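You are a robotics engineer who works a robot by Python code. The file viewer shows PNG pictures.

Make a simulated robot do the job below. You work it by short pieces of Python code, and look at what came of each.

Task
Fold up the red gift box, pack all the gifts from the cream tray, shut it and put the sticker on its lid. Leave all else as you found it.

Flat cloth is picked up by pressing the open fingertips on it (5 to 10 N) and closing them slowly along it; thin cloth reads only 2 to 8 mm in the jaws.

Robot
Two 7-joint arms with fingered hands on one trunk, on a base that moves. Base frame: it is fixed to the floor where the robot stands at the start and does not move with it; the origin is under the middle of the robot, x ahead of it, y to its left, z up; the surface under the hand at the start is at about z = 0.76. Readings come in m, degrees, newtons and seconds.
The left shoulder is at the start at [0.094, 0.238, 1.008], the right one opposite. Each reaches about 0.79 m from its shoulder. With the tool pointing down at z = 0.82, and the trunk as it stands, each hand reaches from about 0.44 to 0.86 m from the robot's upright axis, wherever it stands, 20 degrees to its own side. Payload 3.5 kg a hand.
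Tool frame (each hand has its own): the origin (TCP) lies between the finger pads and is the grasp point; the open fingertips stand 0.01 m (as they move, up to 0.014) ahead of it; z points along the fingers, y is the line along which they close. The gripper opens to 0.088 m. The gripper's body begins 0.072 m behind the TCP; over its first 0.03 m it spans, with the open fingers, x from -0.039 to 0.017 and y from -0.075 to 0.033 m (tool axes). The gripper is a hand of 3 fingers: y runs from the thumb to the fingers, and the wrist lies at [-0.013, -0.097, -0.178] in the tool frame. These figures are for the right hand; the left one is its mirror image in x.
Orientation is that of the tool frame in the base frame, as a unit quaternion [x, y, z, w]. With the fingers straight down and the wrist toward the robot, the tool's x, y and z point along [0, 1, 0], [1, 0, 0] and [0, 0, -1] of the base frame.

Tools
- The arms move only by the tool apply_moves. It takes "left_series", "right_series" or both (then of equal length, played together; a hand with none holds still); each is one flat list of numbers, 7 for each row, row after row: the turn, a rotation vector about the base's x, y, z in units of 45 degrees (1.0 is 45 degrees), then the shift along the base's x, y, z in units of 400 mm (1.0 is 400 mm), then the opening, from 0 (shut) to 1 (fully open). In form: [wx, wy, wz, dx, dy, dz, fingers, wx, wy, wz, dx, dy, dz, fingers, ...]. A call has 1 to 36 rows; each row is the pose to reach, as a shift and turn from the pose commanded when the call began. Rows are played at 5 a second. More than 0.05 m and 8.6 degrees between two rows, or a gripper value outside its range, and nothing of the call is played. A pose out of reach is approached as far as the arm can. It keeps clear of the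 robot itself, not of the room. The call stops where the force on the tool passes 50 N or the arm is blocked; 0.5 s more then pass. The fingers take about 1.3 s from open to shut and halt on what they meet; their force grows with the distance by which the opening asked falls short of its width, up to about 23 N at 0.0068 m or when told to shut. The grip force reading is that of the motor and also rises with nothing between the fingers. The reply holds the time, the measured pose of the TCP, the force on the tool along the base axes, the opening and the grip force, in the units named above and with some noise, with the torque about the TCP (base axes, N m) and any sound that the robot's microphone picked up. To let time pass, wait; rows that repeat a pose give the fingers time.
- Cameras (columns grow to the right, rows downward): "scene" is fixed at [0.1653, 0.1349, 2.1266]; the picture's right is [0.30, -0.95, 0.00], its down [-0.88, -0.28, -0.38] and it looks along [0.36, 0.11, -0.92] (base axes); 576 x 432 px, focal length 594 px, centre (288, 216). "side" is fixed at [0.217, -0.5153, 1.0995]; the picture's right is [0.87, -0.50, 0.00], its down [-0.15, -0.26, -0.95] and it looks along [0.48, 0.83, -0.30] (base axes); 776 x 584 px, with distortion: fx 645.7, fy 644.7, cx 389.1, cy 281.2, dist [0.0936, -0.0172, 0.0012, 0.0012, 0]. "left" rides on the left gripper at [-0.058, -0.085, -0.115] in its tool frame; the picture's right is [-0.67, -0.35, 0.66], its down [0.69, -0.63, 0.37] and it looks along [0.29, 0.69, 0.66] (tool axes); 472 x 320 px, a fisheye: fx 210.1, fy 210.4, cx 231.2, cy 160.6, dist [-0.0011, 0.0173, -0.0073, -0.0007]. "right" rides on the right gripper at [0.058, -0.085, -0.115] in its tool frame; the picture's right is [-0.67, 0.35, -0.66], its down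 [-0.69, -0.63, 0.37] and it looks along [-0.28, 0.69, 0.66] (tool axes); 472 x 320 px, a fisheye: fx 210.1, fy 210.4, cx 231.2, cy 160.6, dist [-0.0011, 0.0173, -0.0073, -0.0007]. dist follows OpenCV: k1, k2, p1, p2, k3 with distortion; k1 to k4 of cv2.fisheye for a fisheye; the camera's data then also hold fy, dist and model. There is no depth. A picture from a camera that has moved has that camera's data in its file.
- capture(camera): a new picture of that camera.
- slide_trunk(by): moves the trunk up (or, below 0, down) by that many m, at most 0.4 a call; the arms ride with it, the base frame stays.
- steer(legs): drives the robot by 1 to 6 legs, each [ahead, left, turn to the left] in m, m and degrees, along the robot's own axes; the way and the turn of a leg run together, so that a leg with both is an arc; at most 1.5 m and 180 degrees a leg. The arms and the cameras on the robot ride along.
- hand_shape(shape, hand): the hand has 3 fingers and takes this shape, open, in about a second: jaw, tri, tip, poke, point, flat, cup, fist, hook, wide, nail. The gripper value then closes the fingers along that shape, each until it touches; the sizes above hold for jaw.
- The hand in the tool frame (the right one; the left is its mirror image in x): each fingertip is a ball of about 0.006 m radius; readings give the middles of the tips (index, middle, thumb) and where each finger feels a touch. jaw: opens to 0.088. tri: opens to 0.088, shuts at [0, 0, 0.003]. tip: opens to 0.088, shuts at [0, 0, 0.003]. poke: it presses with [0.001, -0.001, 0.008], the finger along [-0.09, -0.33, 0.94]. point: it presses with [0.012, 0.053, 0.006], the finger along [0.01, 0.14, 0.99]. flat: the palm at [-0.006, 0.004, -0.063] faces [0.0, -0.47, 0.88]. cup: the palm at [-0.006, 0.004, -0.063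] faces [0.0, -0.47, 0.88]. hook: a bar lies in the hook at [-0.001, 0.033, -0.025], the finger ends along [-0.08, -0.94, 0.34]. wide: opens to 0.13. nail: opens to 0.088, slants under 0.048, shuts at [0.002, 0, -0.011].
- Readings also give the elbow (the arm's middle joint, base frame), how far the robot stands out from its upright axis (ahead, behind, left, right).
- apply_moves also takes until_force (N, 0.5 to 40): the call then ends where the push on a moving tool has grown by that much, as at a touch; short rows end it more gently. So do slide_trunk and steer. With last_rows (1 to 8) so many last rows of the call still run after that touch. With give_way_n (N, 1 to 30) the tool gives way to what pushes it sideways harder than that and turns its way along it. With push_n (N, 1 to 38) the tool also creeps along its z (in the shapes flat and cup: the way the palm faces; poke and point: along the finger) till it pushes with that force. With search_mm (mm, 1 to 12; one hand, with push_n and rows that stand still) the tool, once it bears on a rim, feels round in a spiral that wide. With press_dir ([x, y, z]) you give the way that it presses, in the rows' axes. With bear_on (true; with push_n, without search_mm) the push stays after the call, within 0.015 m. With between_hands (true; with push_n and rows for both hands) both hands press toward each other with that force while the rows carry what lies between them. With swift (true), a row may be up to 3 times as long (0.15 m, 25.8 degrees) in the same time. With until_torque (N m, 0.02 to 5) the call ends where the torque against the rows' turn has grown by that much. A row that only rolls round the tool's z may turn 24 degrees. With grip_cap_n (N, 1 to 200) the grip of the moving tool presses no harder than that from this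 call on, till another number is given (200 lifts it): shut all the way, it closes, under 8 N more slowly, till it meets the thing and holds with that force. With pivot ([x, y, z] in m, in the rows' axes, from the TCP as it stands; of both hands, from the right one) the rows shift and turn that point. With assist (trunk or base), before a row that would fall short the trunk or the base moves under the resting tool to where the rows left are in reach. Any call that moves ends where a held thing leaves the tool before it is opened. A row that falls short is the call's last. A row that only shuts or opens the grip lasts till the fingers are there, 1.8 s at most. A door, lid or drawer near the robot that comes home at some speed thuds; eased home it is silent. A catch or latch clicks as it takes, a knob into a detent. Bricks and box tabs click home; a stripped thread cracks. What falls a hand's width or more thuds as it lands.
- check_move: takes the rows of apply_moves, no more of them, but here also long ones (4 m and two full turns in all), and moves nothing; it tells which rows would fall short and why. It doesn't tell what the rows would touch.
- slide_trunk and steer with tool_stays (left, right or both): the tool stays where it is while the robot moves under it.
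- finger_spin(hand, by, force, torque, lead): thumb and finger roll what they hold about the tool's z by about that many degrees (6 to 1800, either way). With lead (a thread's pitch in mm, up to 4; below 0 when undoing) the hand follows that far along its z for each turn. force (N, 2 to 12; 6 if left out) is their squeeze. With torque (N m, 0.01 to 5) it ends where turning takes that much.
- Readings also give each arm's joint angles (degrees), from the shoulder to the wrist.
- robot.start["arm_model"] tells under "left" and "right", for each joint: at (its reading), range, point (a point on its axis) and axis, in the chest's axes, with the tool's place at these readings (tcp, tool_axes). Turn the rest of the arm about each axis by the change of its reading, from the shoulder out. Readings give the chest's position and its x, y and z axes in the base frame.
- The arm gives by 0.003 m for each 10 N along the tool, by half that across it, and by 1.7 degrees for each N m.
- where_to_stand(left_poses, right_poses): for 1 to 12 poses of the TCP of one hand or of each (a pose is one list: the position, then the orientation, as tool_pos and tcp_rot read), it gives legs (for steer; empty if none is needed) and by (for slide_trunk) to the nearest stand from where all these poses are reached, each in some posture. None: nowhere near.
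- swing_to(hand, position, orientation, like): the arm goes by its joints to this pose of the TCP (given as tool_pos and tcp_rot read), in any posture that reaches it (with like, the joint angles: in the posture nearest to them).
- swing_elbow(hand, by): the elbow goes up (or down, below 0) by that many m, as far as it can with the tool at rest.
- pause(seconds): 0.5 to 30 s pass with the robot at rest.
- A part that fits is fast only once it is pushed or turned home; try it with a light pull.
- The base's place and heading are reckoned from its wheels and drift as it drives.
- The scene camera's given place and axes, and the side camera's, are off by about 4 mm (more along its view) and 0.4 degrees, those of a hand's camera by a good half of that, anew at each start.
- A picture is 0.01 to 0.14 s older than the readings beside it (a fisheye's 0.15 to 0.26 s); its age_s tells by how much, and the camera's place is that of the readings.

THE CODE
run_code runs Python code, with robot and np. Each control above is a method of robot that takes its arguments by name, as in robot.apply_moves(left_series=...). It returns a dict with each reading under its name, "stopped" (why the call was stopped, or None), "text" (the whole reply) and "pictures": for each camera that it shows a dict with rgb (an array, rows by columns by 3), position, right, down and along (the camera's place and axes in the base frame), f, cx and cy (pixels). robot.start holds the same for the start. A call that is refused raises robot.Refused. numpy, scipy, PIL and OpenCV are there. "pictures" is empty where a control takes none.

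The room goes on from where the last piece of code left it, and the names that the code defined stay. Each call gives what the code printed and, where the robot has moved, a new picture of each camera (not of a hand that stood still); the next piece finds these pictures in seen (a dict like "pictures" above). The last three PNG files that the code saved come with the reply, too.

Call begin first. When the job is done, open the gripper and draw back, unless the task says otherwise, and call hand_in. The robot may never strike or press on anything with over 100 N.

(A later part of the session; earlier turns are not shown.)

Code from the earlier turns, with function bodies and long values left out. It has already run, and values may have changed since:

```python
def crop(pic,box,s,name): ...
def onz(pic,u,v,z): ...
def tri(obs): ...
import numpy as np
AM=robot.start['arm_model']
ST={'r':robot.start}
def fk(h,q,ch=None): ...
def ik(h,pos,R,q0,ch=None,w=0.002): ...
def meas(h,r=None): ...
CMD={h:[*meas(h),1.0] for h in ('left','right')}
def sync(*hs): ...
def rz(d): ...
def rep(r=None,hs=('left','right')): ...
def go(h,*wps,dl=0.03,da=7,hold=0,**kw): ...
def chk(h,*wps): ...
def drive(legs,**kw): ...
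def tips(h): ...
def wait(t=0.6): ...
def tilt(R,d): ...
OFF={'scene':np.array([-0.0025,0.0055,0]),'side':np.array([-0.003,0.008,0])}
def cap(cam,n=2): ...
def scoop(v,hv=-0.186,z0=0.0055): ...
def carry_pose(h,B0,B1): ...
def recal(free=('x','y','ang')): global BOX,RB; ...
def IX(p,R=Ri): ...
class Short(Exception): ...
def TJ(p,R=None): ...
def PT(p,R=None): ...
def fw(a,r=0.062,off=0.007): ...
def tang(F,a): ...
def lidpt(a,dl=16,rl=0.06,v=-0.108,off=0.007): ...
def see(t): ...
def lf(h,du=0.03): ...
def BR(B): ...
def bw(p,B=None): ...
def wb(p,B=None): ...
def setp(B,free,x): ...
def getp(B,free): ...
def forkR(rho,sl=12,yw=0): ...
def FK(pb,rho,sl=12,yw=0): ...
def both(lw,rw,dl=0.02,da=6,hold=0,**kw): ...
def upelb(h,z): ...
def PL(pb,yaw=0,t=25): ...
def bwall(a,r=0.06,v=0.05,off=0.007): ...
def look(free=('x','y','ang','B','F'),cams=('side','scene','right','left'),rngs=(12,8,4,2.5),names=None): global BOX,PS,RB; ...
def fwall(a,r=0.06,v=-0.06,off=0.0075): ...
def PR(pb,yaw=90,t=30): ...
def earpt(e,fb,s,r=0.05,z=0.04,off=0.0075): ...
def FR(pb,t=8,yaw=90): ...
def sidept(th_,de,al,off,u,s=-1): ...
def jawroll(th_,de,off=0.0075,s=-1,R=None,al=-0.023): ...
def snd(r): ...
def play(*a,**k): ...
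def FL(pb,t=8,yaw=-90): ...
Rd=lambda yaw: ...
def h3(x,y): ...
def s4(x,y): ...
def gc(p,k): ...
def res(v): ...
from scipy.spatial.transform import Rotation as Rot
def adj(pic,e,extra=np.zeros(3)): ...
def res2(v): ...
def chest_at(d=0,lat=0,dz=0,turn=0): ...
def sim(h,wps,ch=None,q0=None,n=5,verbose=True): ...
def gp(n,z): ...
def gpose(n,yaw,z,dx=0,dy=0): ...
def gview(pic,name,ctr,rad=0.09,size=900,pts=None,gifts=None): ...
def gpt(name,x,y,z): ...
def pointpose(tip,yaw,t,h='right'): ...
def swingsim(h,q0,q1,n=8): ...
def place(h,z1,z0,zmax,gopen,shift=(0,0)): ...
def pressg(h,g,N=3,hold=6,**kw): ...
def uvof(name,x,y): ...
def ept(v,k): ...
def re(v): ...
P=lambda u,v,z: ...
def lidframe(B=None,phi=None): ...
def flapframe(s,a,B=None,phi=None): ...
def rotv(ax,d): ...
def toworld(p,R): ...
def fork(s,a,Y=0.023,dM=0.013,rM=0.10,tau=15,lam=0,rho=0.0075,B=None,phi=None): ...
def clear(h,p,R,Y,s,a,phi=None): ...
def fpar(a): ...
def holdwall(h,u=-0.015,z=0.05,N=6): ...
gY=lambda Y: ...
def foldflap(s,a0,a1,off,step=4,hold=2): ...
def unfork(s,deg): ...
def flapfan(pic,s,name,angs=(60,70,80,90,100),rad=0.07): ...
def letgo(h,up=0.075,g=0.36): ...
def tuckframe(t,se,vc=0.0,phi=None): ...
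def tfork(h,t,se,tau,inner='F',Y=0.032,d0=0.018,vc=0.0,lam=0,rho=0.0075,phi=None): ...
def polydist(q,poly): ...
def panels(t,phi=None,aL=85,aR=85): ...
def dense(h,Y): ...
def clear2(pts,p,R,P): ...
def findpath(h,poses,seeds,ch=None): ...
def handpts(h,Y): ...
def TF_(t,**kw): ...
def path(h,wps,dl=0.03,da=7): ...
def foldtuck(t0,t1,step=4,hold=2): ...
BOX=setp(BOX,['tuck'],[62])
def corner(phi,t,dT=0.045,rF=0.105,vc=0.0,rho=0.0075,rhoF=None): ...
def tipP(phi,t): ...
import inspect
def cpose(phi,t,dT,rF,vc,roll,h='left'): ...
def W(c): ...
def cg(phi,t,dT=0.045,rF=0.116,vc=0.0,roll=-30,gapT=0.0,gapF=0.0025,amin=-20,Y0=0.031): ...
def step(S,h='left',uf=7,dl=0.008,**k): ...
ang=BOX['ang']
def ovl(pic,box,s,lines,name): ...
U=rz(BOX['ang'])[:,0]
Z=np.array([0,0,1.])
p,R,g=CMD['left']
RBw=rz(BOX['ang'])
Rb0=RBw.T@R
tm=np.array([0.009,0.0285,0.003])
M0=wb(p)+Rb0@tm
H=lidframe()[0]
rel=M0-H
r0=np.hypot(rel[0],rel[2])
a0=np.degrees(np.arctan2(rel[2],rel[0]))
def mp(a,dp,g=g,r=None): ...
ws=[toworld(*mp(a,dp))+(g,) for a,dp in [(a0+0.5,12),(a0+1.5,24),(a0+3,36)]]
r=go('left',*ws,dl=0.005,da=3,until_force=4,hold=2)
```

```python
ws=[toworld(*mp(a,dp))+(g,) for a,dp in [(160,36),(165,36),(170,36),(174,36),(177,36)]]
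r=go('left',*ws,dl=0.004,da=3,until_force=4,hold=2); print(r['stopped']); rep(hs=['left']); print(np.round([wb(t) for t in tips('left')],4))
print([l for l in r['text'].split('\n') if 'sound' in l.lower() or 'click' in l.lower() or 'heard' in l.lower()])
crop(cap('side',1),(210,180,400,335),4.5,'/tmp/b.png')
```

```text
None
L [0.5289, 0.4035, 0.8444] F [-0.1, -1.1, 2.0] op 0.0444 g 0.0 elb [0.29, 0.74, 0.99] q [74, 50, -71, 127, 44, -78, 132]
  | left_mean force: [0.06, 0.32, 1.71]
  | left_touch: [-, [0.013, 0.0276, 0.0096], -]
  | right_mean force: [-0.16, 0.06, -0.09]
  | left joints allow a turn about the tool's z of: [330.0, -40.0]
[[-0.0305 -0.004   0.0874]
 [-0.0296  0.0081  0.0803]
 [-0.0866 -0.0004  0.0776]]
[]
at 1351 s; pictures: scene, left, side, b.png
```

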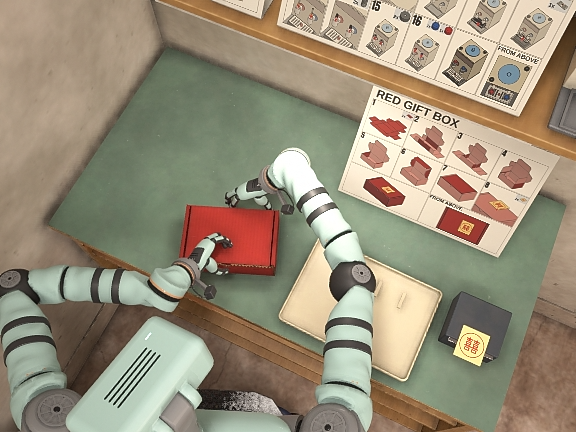

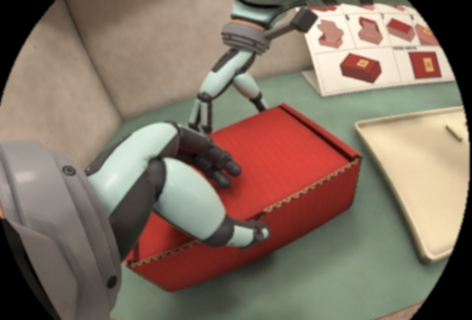

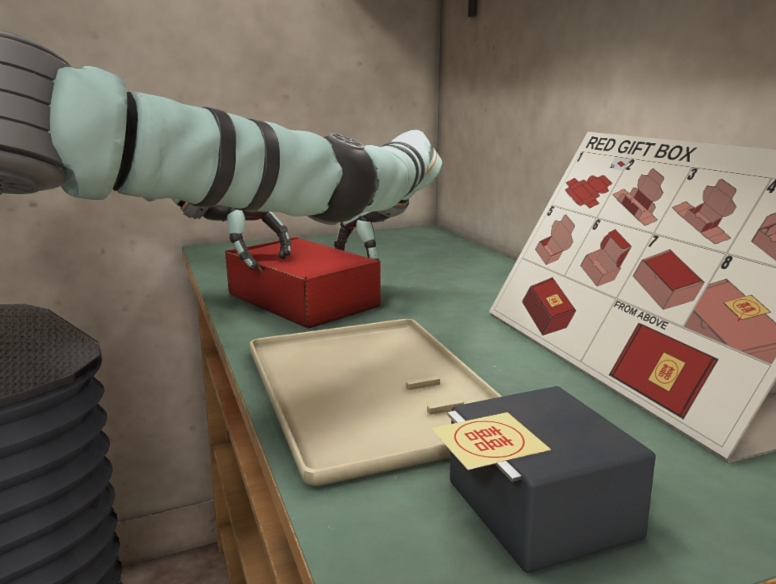

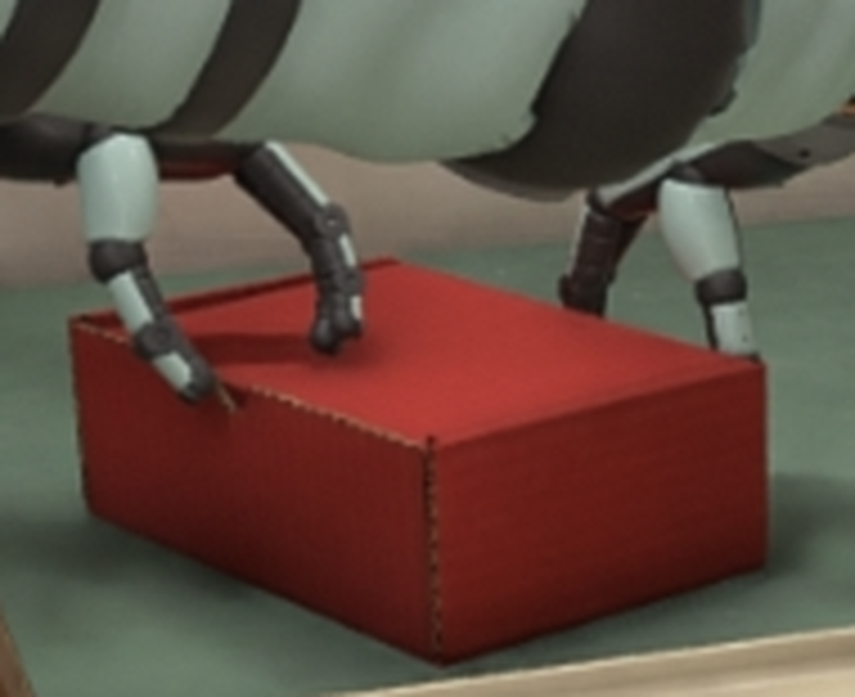

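```python
p,R,g=CMD['left']
r=go('left',(p-Z*0.005,R,g),dl=0.001,until_force=3,hold=2); print(r['stopped']); rep(hs=['left']); print(np.round([wb(t) for t in tips('left')],4))
print(r['text'][:600])
sync('right'); pr,Rr,_=CMD['right']
go('right',(pr+U*0.012,Rr,1.0),dl=0.006); go('right',(bw([0.095,-0.045,0.15]),Rr,1.0),(bw([0.07,-0.17,0.22]),Rr,0.8),dl=0.025)
go('right',(np.array([0.60,0.17,1.08]),tilt(Rd(ang+65),-10),0.6),dl=0.03)
rep(hs=['left','right'])
wait(30); rep(hs=['left']); wait(25); rep(hs=['left'])
crop(cap('side',1),(210,180,400,335),4.5,'/tmp/b.png')
```

```text
stopped in row 5 (left hand): the force on the tool changed by as much as was asked; the commanded pose now lies on the row's line, as far along as the tool got
STOPPED: stopped in row 5 (left hand): the force on the tool changed by as much as was asked; the commanded pose now lies on the row's line, as far along as the tool got
L [0.5279, 0.4043, 0.8439] F [-0.8, 0.4, 1.1] op 0.0447 g 0.1 elb [0.29, 0.74, 0.99] q [74, 50, -71, 127, 44, -78, 132]
  | left_touch: [-, [0.0129, 0.0284, 0.0099], -]
  | left joints allow a turn about the tool's z of: [330.0, -40.0]
  | stopped in row 5 (left hand): the force on the tool changed by as much as was asked; the commanded pose now lies on the row's line, as far along as the tool got
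[[-0.0313 -0.003   0.087 ]
 [-0.0289  0.0086  0.0811]
 [-0.0874  0.0007  0.0771]]
t: 1352.0
left_tool_pos: [0.5279, 0.4043, 0.8439]
left_tcp_rot: [0.608, 0.747, -0.103, 0.248]
left_wrist_force: [-0.8, 0.4, 1.1]
left_moment: [0.01, -0.05, -0.02]
left_opening: 0.0447
left_finger_force: 0.1
left_shape: jaw
left_fingertips: [[-0.0044, 0.028, 0.0026], [0.0087, 0.0295, 0.0022], [-0.0003, -0.0289, 0.002]]
left_touch: [-, [0.0129, 0.0284, 0.0099], -]
left_joint angles: [74.3, 50.3, -70.6, 127.1, 43.6, -78.3, 132.2]
left_elbow: [0.2924, 0.7436, 0.9931]
right_tool_pos: [0.6726, 0.3986, 0.8089]
right_tcp_rot: [-0.103, 0.993, -0.006, -0.052]
right_wrist_force: [0.6, 0.0, -0.4]
right_mo
L [0.5276, 0.4039, 0.8429] F [0.1, -0.5, 2.5] op 0.0449 g 0.0 elb [0.29, 0.74, 0.99] q [74, 50, -71, 127, 44, -78, 132]
R [0.6008, 0.1675, 1.0822] F [0.3, 0.6, 0.0] op 0.0529 g 0.0 elb [0.41, -0.15, 1.12] q [78, 88, -33, 103, 148, -83, -1]
  | left_touch: [-, [0.0134, 0.0279, 0.0099], -]
  | right joints allow a turn about the tool's z of: [160.0, -30.0]
L [0.5277, 0.4039, 0.8425] F [0.1, -0.1, 1.1] op 0.0451 g 0.0 elb [0.29, 0.74, 0.99] q [74, 50, -71, 127, 44, -78, 132]
  | left_mean force: [-0.15, 0.02, 1.46]
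  | left_touch: [-, [0.0135, 0.0273, 0.0099], -]
  | right_mean force: [0.0, -0.02, 0.02]
L [0.5276, 0.4042, 0.8429] F [0.0, 1.0, 2.2] op 0.0445 g 0.0 elb [0.29, 0.74, 0.99] q [74, 50, -71, 127, 44, -78, 132]
  | left_mean force: [-0.15, 0.11, 1.47]
  | left_touch: [-, [0.0139, 0.0283, 0.0095], -]
  | right_mean force: [0.02, 0.01, 0.02]
at 1412 s; pictures: scene, right, side, b.png
```

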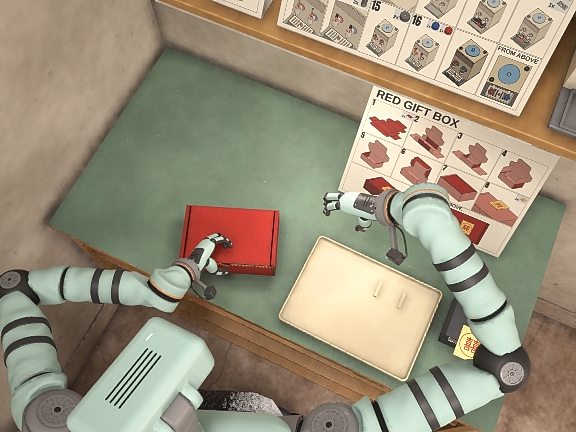

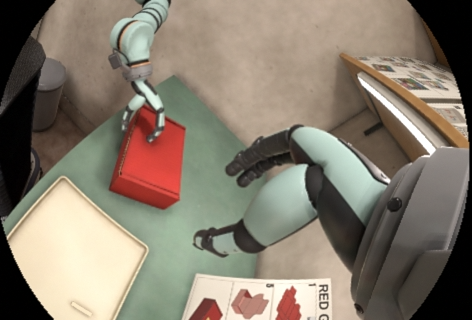

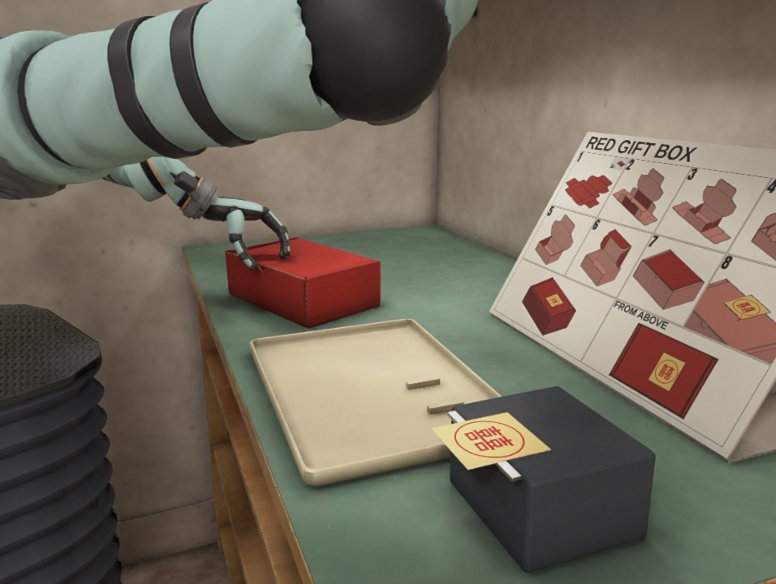

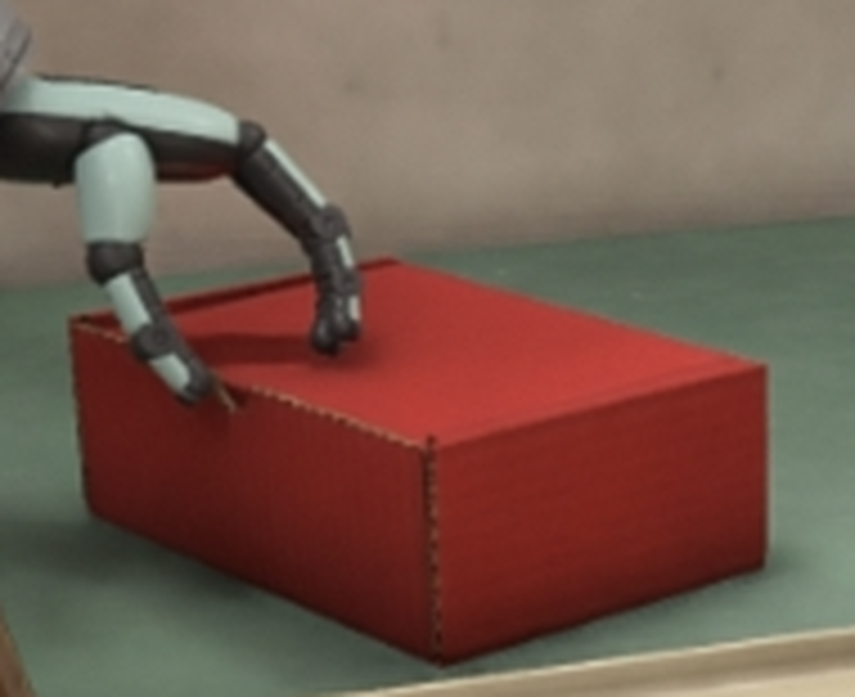

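```python
sync('left'); p,R,g=CMD['left']
for dz in (0.003,0.006,0.010,0.016):
    go('left',(p+Z*dz,R,g),dl=0.002,hold=4); print(dz); rep(hs=['left'])
go('left',(p+Z*0.07,R,g),dl=0.015,hold=1); wait(5)
crop(cap('side',1),(210,180,400,335),4.5,'/tmp/b.png')
```

```text
0.003
L [0.5274, 0.4041, 0.8456] F [0.1, -0.8, -0.7] op 0.0447 g 0.1 elb [0.29, 0.74, 0.99] q [74, 51, -70, 127, 44, -78, 132]
  | left_mean force: [-0.04, -0.12, -0.02]
  | right_mean force: [-0.22, -0.09, -0.1]
  | left joints allow a turn about the tool's z of: [330.0, -40.0]
0.006
L [0.5278, 0.4031, 0.8478] F [0.8, 0.4, 0.2] op 0.0447 g 0.0 elb [0.29, 0.74, 0.99] q [75, 51, -70, 127, 45, -79, 132]
  | left_mean force: [0.09, 0.0, 0.05]
  | right_mean force: [0.1, 0.17, 0.15]
  | left joints allow a turn about the tool's z of: [340.0, -40.0]
0.01
L [0.5285, 0.4039, 0.8513] F [0.6, -0.5, 0.9] op 0.0447 g 0.0 elb [0.29, 0.74, 1.0] q [75, 51, -70, 127, 46, -79, 132]
  | left_mean force: [-0.28, 0.15, 0.05]
  | right_mean force: [0.02, 0.23, -0.03]
  | left joints allow a turn about the tool's z of: [340.0, -40.0]
0.016
L [0.5281, 0.4032, 0.8575] F [-0.4, 0.2, -0.5] op 0.0447 g 0.2 elb [0.3, 0.74, 1.0] q [76, 51, -69, 128, 47, -79, 132]
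  | left_mean force: [-0.16, -0.05, -0.1]
  | right_mean force: [0.11, -0.11, 0.08]
  | left joints allow a turn about the tool's z of: [340.0, -40.0]
at 1425 s; pictures: scene, left, side, b.png
```

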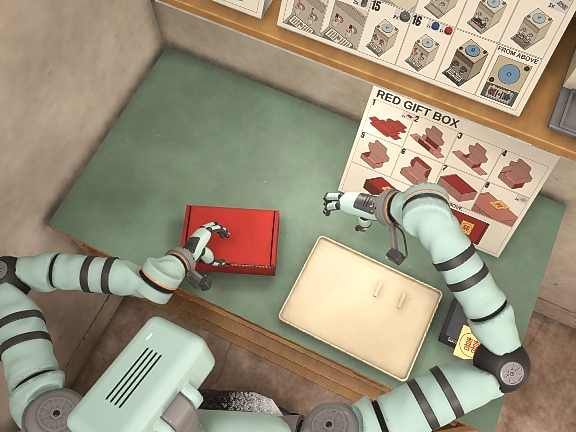

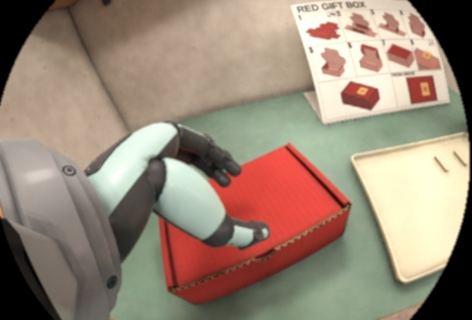

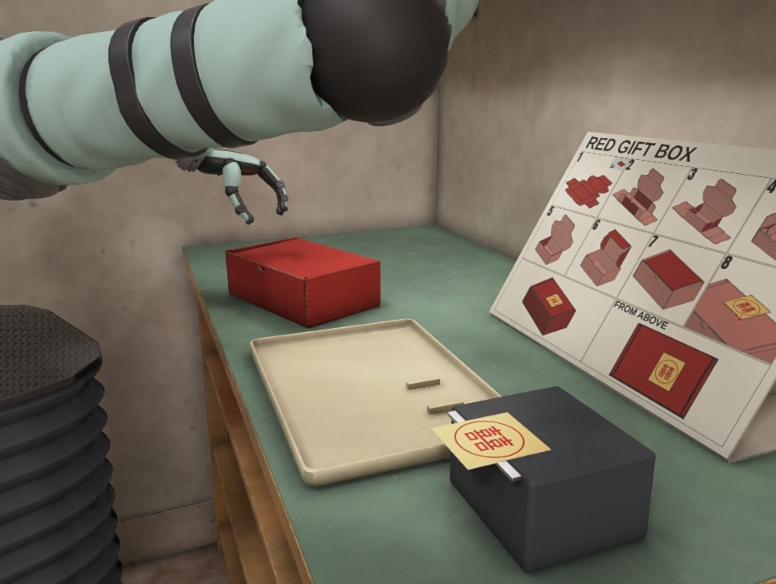

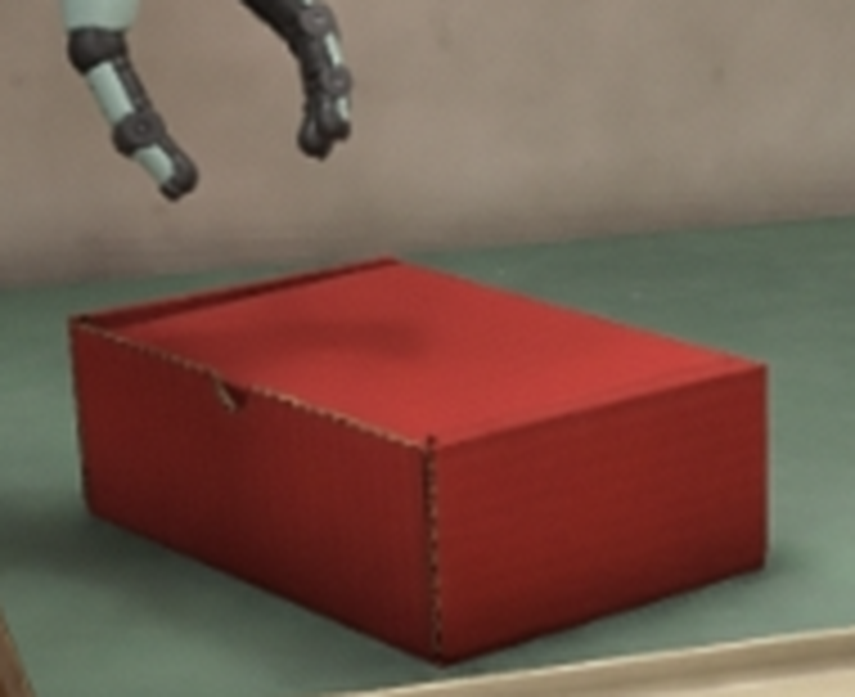

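```python
ps=cap('side',4); pc=cap('scene',4)
crop(ps,(420,370,670,584),4,'/tmp/a.png')
crop(ps,(500,230,776,440),4,'/tmp/b.png')
crop(pc,(380,150,530,270),7,'/tmp/c.png')
```

```text
at 1425 s; pictures: a.png, b.png, c.png
```

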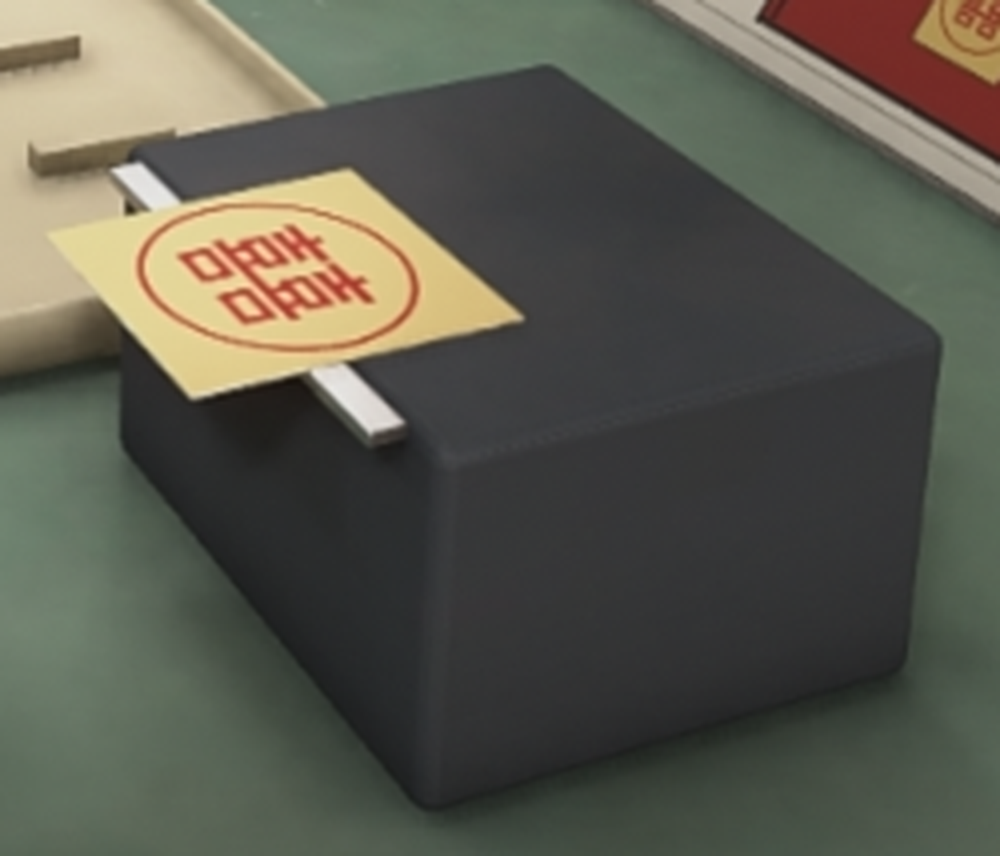

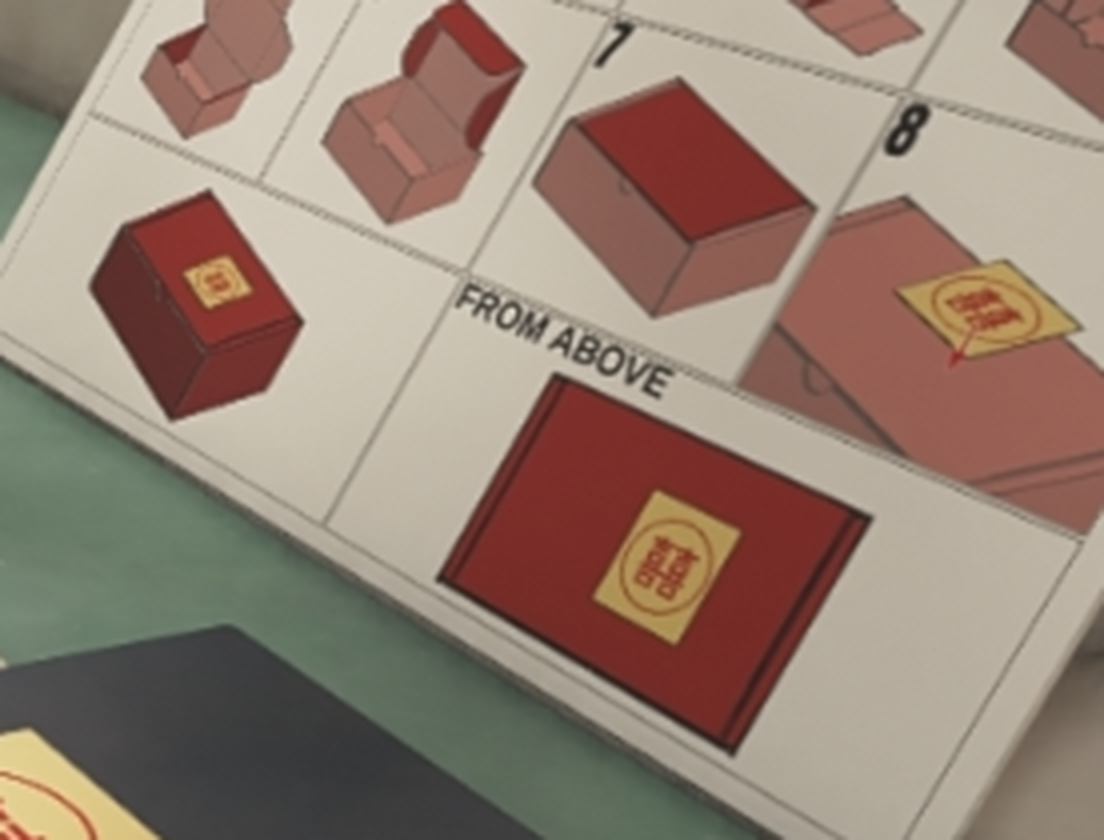

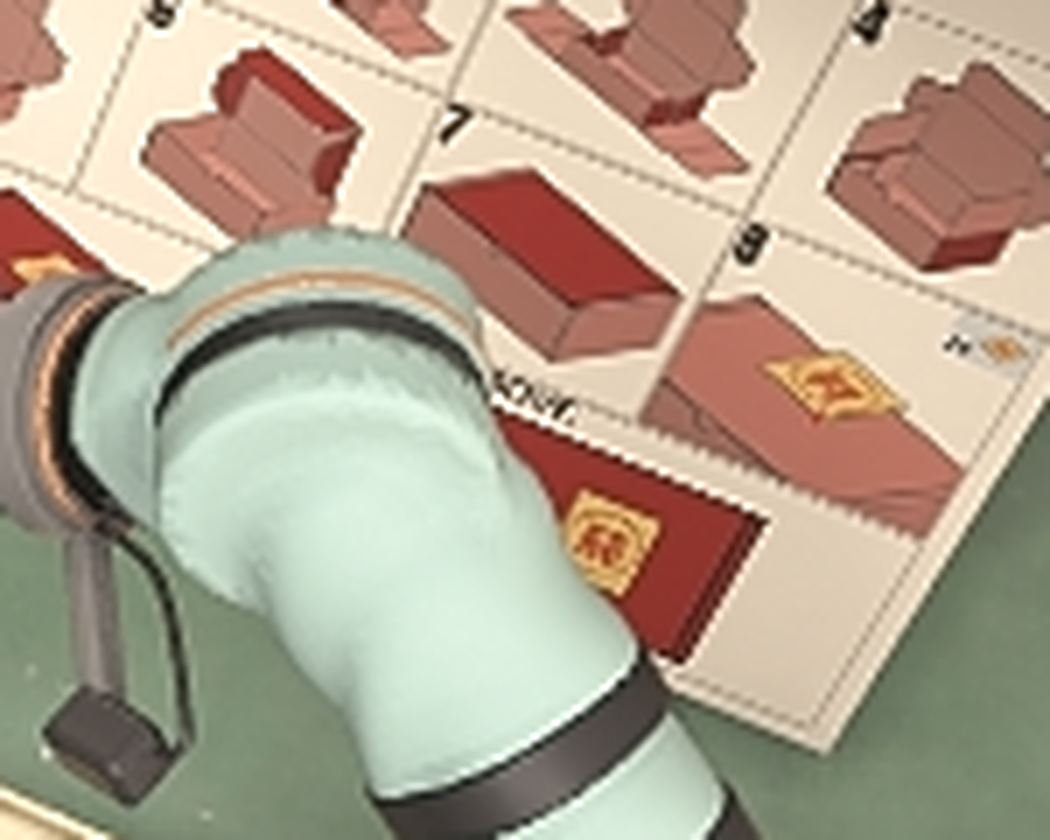

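```python
import cv2
def rayof(pic,u,v):
    X=onz(pic,u,v,0.0); d=np.array(X)-np.array(pic['position']); return d/np.linalg.norm(d)
def und(pic,u,v):
    d=rayof(pic,u,v); return np.array([d@pic['right'],d@pic['down']])/(d@pic['along'])
B4=[(556,373),(873,517),(735,757),(437,579)]; S4=[(657,489),(742,527),(679,646),(594,597)]
f=lambda q:und(ps,500+q[0]/4-0.5,230+q[1]/4-0.5)
Hm=cv2.getPerspectiveTransform(np.float32([f(q) for q in B4]),np.float32([(0.0712,0.111),(0.0712,-0.111),(-0.0712,-0.111),(-0.0712,0.111)]))
s=cv2.perspectiveTransform(np.float32([[f(q) for q in S4]]),Hm)[0]; print(np.round(s,4),s.mean(0))
crop(PS['scene'],(430,280,530,380),9,'/tmp/a.png')
crop(ps,(425,395,565,495),7,'/tmp/b.png')
```

```text
[[ 0.0353  0.0092]
 [ 0.037  -0.0488]
 [-0.0355 -0.0517]
 [-0.0347  0.0096]] [ 0.0005 -0.0204]
at 1425 s; pictures: a.png, b.png
```

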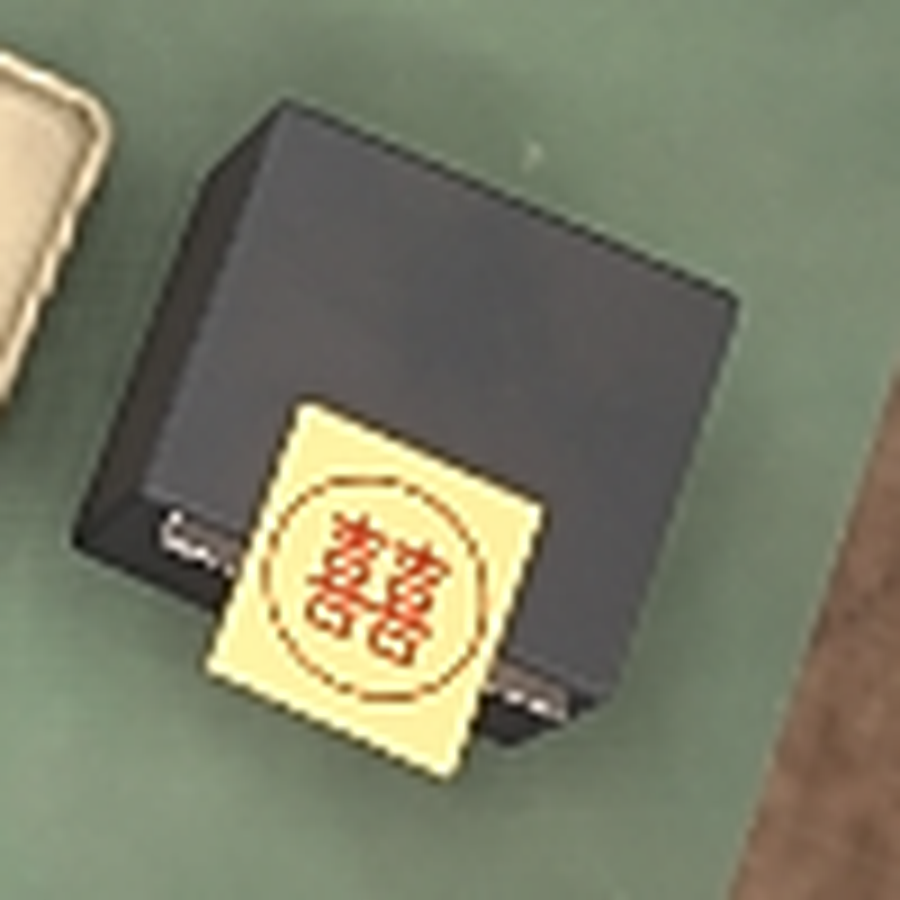

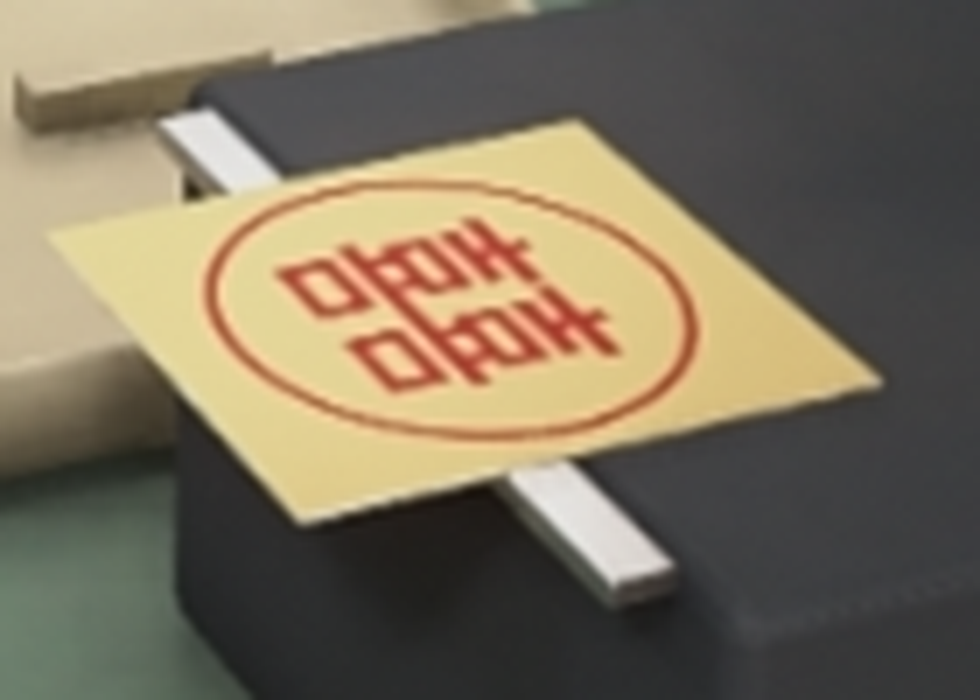

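```python
sc=lambda q:(PS['scene'],430+q[0]/9-0.5,280+q[1]/9-0.5); sd=lambda q:(ps,425+q[0]/7-0.5,395+q[1]/7-0.5)
pairs={'FL':((205,667),(46,235)),'FR':((452,782),(300,525)),'BR':((545,512),(885,383)),'BL':((303,400),(580,119)),'barL':((162,540),(158,122)),'barR':((558,720),(616,586))}
ST3={}
for k,(a,b) in pairs.items():
    X=tri([sc(a),sd(b)]); print(k,X); ST3[k]=np.array(X[0] if isinstance(X,tuple) else X)
print(OFF)
c=np.mean([ST3[k] for k in ('FL','FR','BR','BL')],0); d=(ST3['BL']+ST3['BR']-ST3['FL']-ST3['FR'])/2; w=(ST3['FL']+ST3['BL']-ST3['FR']-ST3['BR'])/2
print(c,np.linalg.norm(d),np.linalg.norm(w),np.degrees(np.arctan2(d[1],d[0])),np.degrees(np.arctan2(w[1],w[0]))-90)
dn=d/np.linalg.norm(d); print([(k,round(float((ST3[k]-c)@dn),4)) for k in ST3])
print(ST['r']['text'][-1500:])
```

```text
FL (array([ 0.4689, -0.1323,  0.8355]), [array([-0.3,  0.4]), array([ 1.3, -0.4])])
FR (array([ 0.4595, -0.193 ,  0.8364]), [array([-0.4,  0.5]), array([ 1.9, -0.6])])
BR (array([ 0.5292, -0.2024,  0.8366]), [array([-0.6,  0.5]), array([ 2.2, -0.6])])
BL (array([ 0.5388, -0.1418,  0.836 ]), [array([-0.5,  0.5]), array([ 1.8, -0.6])])
barL (array([ 0.4956, -0.1164,  0.835 ]), [array([-0.4,  0.5]), array([ 1.4, -0.5])])
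barR (array([ 0.4818, -0.2148,  0.8349]), [array([-0.4,  0.5]), array([ 1.9, -0.6])])
{'scene': array([-0.0055,  0.0045,  0.    ]), 'side': array([-0.0062,  0.0047,  0.    ])}
[ 0.4991 -0.1674  0.8361] 0.07044459320189611 0.061407014300240335 -7.72165004524267 -8.910378975519365
[('FL', -0.0346), ('FR', -0.0358), ('BR', 0.0345), ('BL', 0.0359), ('barL', -0.0103), ('barR', -0.0108)]
t: 1424.7
left_tool_pos: [0.5274, 0.4036, 0.9134]
left_tcp_rot: [0.609, 0.747, -0.104, 0.247]
left_wrist_force: [-0.1, -0.1, 0.7]
left_mean force: [0.06, 0.04, 0.0]
left_moment: [0.0, 0.0, -0.01]
left_opening: 0.0447
left_finger_force: 0.1
left_shape: jaw
left_fingertips: [[-0.0044, 0.028, 0.0026], [0.0091, 0.0282, 0.0037], [-0.0003, -0.0289, 0.002]]
left_joint angles: [83.6, 53.7, -66.3, 130.5, 58.2, -83.1, 133.3]
left_elbow: [0.3013, 0.7477, 1.039]
right_tool_pos: [0.6007, 0.1679, 1.0821]
right_tcp_rot: [0.095, 0.992, 0.086, 0.008]
right_wrist_force: [-0.3, -0.5, -0.3]
right_mean force: [0.03, -0.06, -0.03]
right_moment: [0.03, 0.0, 0.01]
right_opening: 0.0541
right_finger_force: 0.1
right_shape: jaw
right_fingertips: [[0.0049, 0.0328, 0.0039], [-0.0086, 0.0327, 0.0033], [-0.0003, -0.0334, 0.003]]
right_joint angles: [77.8, 88.6, -33.3, 103.1, 147.8, -83.4, -0.6]
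right_elbow: [0.4093, -0.1525, 1.1214]
trunk travel left (down, up): [-0.152, 0.302]
robot x, y, heading: [0.0536, 0.2732, 14.5]
stands out: [0.545, 0.245, 0.45, 0.571]
chest position: [0.0988, 0.2866, 1.0681]
chest axes: [[0.9371, 0.25, -0.2436], [-0.2576, 0.9662, 0.0008], [0.2356, 0.0621, 0.9699]]
at 1425 s; pictures: none, as the robot has not moved
```

```python
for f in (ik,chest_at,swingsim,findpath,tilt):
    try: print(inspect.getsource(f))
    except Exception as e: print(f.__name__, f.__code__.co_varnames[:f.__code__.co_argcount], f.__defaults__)
print(robot.start['arm_model']['right']['range'])
def RS(yaw,th=0):
    z=np.array([np.cos(np.radians(th)),0,-np.sin(np.radians(th))]); y=np.array([-np.sin(np.radians(th)),0,-np.cos(np.radians(th))])
    return rz(yaw)@np.column_stack([np.cross(y,z),y,z])
SY=-8.2; SD=rz(SY)[:,0]; SC=np.array([0.4991,-0.1674,0.836]); PG=SC-SD*0.027
PL=bw([-0.02,-0.02,0.105])
for poses in ([(PG,RS(SY))],[(PG,RS(SY)),(PG-SD*0.06,RS(SY))],[(PL,RS(BOX['ang'],30))]):
    print(robot.where_to_stand(right_poses=[list(map(float,p))+list(map(float,Rot.from_matrix(R).as_quat())) for p,R in poses]))
```

```text
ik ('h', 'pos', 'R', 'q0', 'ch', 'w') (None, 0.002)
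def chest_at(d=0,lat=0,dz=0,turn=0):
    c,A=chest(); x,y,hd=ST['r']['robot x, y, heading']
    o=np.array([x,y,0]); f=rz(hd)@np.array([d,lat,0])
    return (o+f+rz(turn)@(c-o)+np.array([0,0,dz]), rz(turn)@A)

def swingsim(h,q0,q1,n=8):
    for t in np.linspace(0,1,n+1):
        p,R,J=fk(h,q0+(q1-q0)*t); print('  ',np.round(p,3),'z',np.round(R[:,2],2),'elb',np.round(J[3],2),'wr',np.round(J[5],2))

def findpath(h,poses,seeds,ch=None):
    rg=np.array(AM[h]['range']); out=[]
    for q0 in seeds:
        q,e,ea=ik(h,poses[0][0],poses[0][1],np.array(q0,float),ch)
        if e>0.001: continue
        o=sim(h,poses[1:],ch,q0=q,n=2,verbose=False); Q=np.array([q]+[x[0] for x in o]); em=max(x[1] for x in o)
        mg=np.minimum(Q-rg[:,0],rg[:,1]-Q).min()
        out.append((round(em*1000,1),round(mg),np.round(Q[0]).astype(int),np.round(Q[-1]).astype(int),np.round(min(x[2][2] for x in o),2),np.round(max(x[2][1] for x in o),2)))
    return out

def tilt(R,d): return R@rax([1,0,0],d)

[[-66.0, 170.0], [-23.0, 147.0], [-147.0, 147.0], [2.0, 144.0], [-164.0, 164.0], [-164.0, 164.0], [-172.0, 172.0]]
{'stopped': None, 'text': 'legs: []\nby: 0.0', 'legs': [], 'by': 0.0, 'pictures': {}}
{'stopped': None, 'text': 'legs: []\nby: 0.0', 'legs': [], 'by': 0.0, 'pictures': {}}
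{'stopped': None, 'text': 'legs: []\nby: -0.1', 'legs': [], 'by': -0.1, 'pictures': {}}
at 1425 s; pictures: scene, side
```

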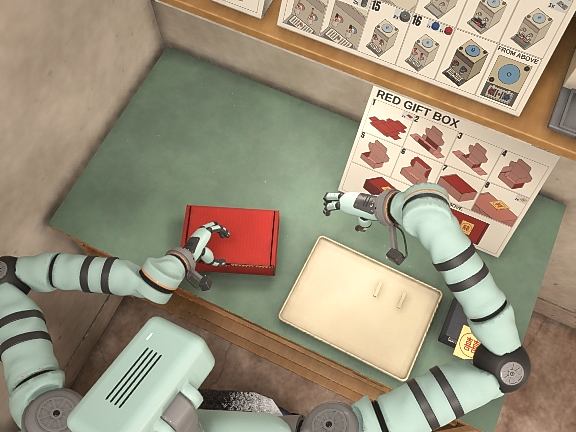

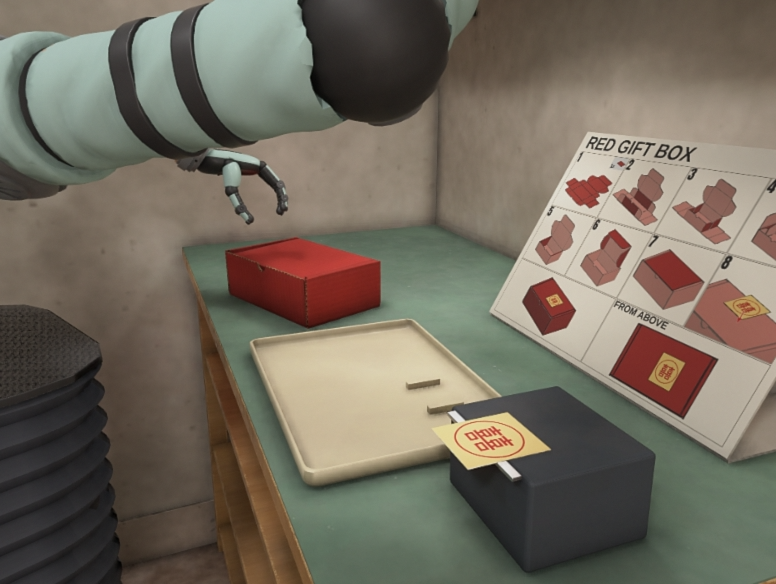

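```python
rng=np.random.default_rng(1); rg=np.array(AM['right']['range'])
def sols(h,p,R,ch=None,n=40):
    out=[]
    for i in range(n):
        q0=np.array([rng.uniform(0,100),rng.uniform(10,90),rng.uniform(-90,30),rng.uniform(40,130),*rng.uniform(-160,160,3)])
        q,e,ea=ik(h,p,R,q0,ch)
        if e<0.001 and abs(ea)<0.02:
            out.append((np.minimum(q-rg[:,0],rg[:,1]-q).min(),q,fk(h,q,ch)[2][3]))
    out.sort(key=lambda x:-x[0]); return out
import time; t0=time.time()
for name,ch in (('now',None),('back,right',chest_at(-0.12,-0.12,0,-15))):
    for nm,(p,R) in (('pick',(PG,RS(SY))),('place',(PL,RS(BOX['ang'],30)))):
        o=sols('right',p,R,ch,n=16); print(name,nm,len(o))
        for m,q,el in o[:5]: print('   ',round(m),np.round(q).astype(int),np.round(el,2))
print(time.time()-t0)
```

```text
now pick 12
    5 [ -49   40   35  139   40  -45 -130] [ 0.02 -0.17  0.97]
    4 [-37 139 -41 140 -18 -87  24] [ 0.38 -0.12  1.21]
    4 [-32 136 -45 140 112  84 152] [ 0.37 -0.13  1.21]
    3 [ -27   13   48  141 -156   72  -20] [ 0.04 -0.07  0.83]
    3 [ -20    7   53  141 -158   80  -31] [ 0.06 -0.03  0.81]
now place 12
    37 [  82   30  -60  107   97 -127  -50] [0.51 0.1  0.98]
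    37 [  87   32  -66  107   97 -119  -51] [0.51 0.1  1.01]
    37 [  95   36  -75  107   97 -108  -52] [0.52 0.1  1.05]
    37 [107  37 -89 107  97 -92 -54] [0.52 0.11 1.11]
    25 [ 136   29 -122  107 -106   53   92] [0.46 0.17 1.24]
back,right pick 8
    8 [  12   29   -7  136   31  -98 -116] [ 0.08 -0.25  0.79]
    8 [ 14  38 -12 136 154  97  14] [ 0.09 -0.29  0.82]
    8 [ 14  39 -13 136 154  97  15] [ 0.1  -0.29  0.82]
    8 [  15   42  -14  136   34  -97 -103] [ 0.1  -0.3   0.83]
    6 [ 43  76 -54 138  36 -91 -63] [ 0.18 -0.38  0.99]
back,right place 0
8.253721714019775
at 1425 s; pictures: none, as the robot has not moved
```

```python
A_=BOX['ang']
poses=[(PL,RS(A_,30)),(PL+Z*0.05,RS(A_,20)),(np.array([0.52,0.12,0.92]),RS(3,10)),(PG-SD*0.06+Z*0.04,RS(SY)),(PG-SD*0.05,RS(SY)),(PG,RS(SY))]
for d,lat,turn in [(-0.10,0,0),(-0.14,0,0),(-0.14,0,-10),(-0.12,0.03,-15),(-0.14,-0.04,-5),(-0.17,-0.04,0)]:
    ch=chest_at(d,lat,0,turn); q,e,ea=ik('right',*poses[0],np.array([82,30,-60,107,97,-127,-50.]),ch)
    o=sim('right',poses[1:],ch,q0=q,n=4,verbose=False)
    print((d,lat,turn),'place',np.round(q).astype(int),round(e*1000,1))
    for i in (1,3,4): print('      ',np.round(o[i][0]).astype(int),round(o[i][1]*1000,1),np.round(o[i][2],2))
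```

```text
(-0.1, 0, 0) place [  84   25  -55   82   87 -114  -75] 0.0
       [  60   76  -45  139   78 -111  -58] 0.0 [ 0.34 -0.16  1.03]
       [-55  72  28 138  14 -50 -79] 2.3 [ 0.04 -0.26  1.07]
       [-48  81  25 130  19 -49 -77] 0.0 [ 0.09 -0.27  1.07]
(-0.14, 0, 0) place [  88   22  -56   70   84 -106  -86] 0.0
       [  63   73  -47  131   76 -107  -65] 0.0 [ 0.31 -0.16  1.03]
       [-53  86  26 134  14 -53 -65] 0.0 [ 0.07 -0.28  1.09]
       [-46  96  21 125  17 -49 -62] 0.0 [ 0.12 -0.27  1.11]
(-0.14, 0, -10) place [ 97   6 -60  49  83 -96 -99] 0.0
       [  76   59  -57  121   74 -105  -69] 0.0 [ 0.29 -0.15  1.02]
       [ 37 106 -63 135  15 -57 -51] 0.0 [ 0.1  -0.28  1.12]
       [ 42 101 -62 125  22 -52 -62] 0.0 [ 0.12 -0.28  1.1 ]
(-0.12, 0.03, -15) place [ 96   6 -61  54  84 -96 -99] 0.0
       [  75   57  -56  121   73 -102  -75] 0.0 [ 0.27 -0.15  1.02]
       [ 38 104 -62 131  14 -50 -59] 0.0 [ 0.08 -0.26  1.11]
       [ 45  98 -62 121  23 -47 -70] 0.0 [ 0.1  -0.26  1.09]
(-0.14, -0.04, -5) place [ 96   7 -60  51  83 -98 -93] 0.0
       [  77   60  -59  125   77 -111  -59] 0.0 [ 0.33 -0.16  1.03]
       [-63 114  31 136  14 -67 -37] 0.0 [ 0.16 -0.29  1.14]
       [-61 119  33 127  17 -59 -38] 0.0 [ 0.19 -0.27  1.15]
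(-0.17, -0.04, 0) place [ 95  12 -59  49  83 -97 -96] 0.0
       [  75   66  -58  123   76 -107  -61] 0.0 [ 0.32 -0.16  1.04]
       [-38 101  10 136  19 -65 -49] 0.0 [ 0.12 -0.3   1.11]
       [-43 120  11 126  16 -57 -33] 0.0 [ 0.19 -0.26  1.16]
at 1425 s; pictures: none, as the robot has not moved
```

```python
sync('left'); p,R,g=CMD['left']
w=(bw([-0.03,0.13,0.25]),tilt(Rd(BOX['ang']-35),-10),0.6); print(chk('left',w))
go('left',(p+Z*0.05,R,g),w,dl=0.03)
r=drive([[-0.105,0.03,-15]]); print(ST['r']['robot x, y, heading'],ST['r']['stopped']); rep(hs=['left','right'])
```

```text
every row is in reach
left fingertips at the last pose, as now bent (base frame): [[0.551, 0.521, 1.012], [0.556, 0.534, 1.011], [0.501, 0.546, 1.003]]
[-0.0527, 0.2889, 0.1] [0.576, 0.255, 0.528, 0.57] None
[-0.0527, 0.2889, 0.1] None
L [0.4696, 0.4232, 1.0112] F [0.9, 0.3, -0.1] op 0.0518 g 0.1 elb [0.24, 0.76, 1.12] q [92, 78, -57, 122, 96, -68, 57]
R [0.4474, 0.048, 1.0827] F [-0.5, -0.9, -0.1] op 0.0543 g 0.1 elb [0.18, -0.21, 1.12] q [78, 88, -33, 103, 148, -83, -1]
at 1429 s; pictures: scene, right, left, side
```

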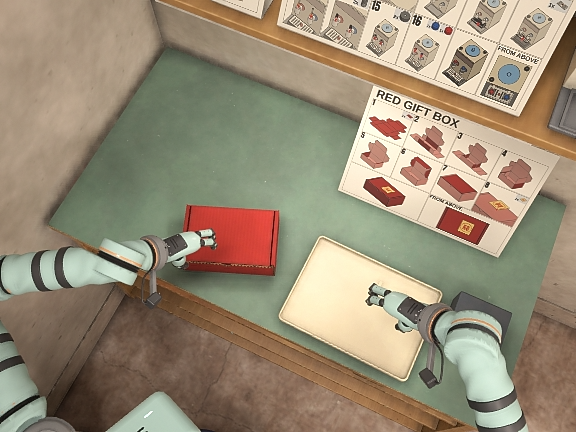

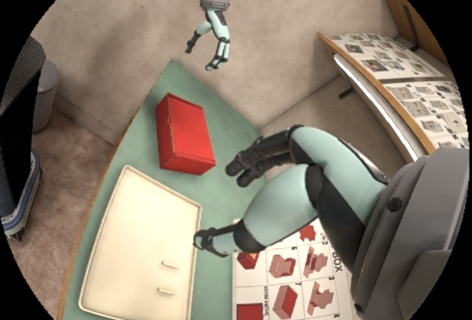

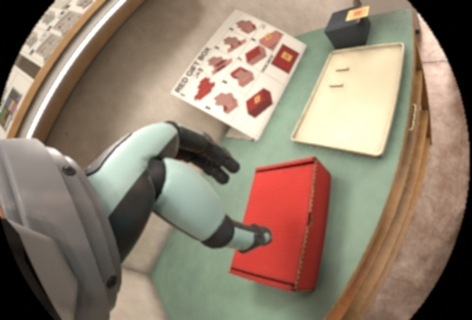

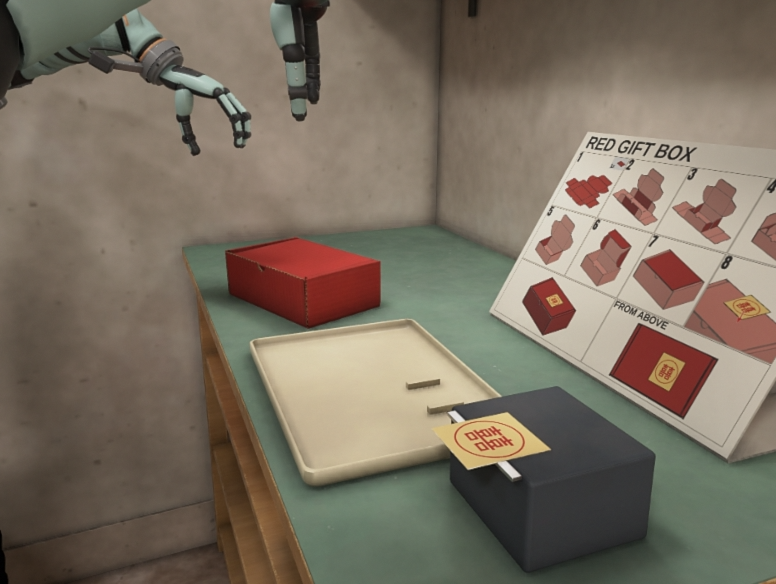

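```python
BOX['a'].update(B=89,F=89,lid=92.5,tuck=86,dL=88,dR=88)
pss,bs=recal()
pre=(PG-SD*0.0+np.array([0.0,0.10,0.13]),RS(SY,15))
q1,e,ea=ik('right',*pre,np.array([50,90,-60,125,35,-65,-60.])); print(np.round(q1),e)
q0=np.array(ST['r']['right_joint angles']); swingsim('right',q0,q1)
sim('right',[(PG-SD*0.06+Z*0.04,RS(SY)),(PG-SD*0.04,RS(SY)),(PG,RS(SY))],q0=q1)
```

```text
scene fit {'x': 583.9, 'y': 412.9, 'ang': 13.8} n [256] med 0.61
side fit {'x': 583.4, 'y': 415.3, 'ang': 13.9} n [250] med 0.39
left fit {'x': 585.7, 'y': 414.1, 'ang': 13.7} n [235] med 0.39
right fit {'x': 585.3, 'y': 413.7, 'ang': 13.9} n [293] med 0.37
[ 69. 101. -50. 131.  88. -78. -89.] 2.2961013604967646e-07
   [0.445 0.045 1.083] z [ 0.08  0.16 -0.98] elb [ 0.18 -0.21  1.12] wr [ 0.4  -0.07  1.24]
   [0.453 0.026 1.053] z [ 0.22 -0.02 -0.98] elb [ 0.17 -0.22  1.12] wr [ 0.4  -0.07  1.22]
   [0.46  0.005 1.028] z [ 0.36 -0.18 -0.92] elb [ 0.17 -0.22  1.12] wr [ 0.39 -0.06  1.21]
   [ 0.466 -0.015  1.009] z [ 0.5  -0.3  -0.82] elb [ 0.16 -0.22  1.12] wr [ 0.38 -0.05  1.19]
   [ 0.471 -0.033  0.994] z [ 0.62 -0.37 -0.69] elb [ 0.15 -0.23  1.12] wr [ 0.37 -0.05  1.17]
   [ 0.474 -0.047  0.984] z [ 0.74 -0.38 -0.56] elb [ 0.15 -0.23  1.13] wr [ 0.36 -0.04  1.15]
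   [ 0.475 -0.057  0.976] z [ 0.83 -0.34 -0.43] elb [ 0.14 -0.23  1.13] wr [ 0.35 -0.04  1.14]
   [ 0.475 -0.062  0.971] z [ 0.91 -0.26 -0.33] elb [ 0.13 -0.23  1.13] wr [ 0.34 -0.03  1.12]
   [ 0.472 -0.064  0.966] z [ 0.96 -0.14 -0.26] elb [ 0.13 -0.23  1.13] wr [ 0.33 -0.03  1.11]
   [ 49 116 -72 137  12 -44 -56] err 0.0 mm elb [ 0.06 -0.23  1.17]
   [ 47 107 -74 130   8 -46 -55] err 0.0 mm elb [ 0.09 -0.24  1.13]
   [ 51 102 -73 122  16 -43 -63] err 0.0 mm elb [ 0.11 -0.24  1.11]
at 1429 s; pictures: none, as the robot has not moved
```

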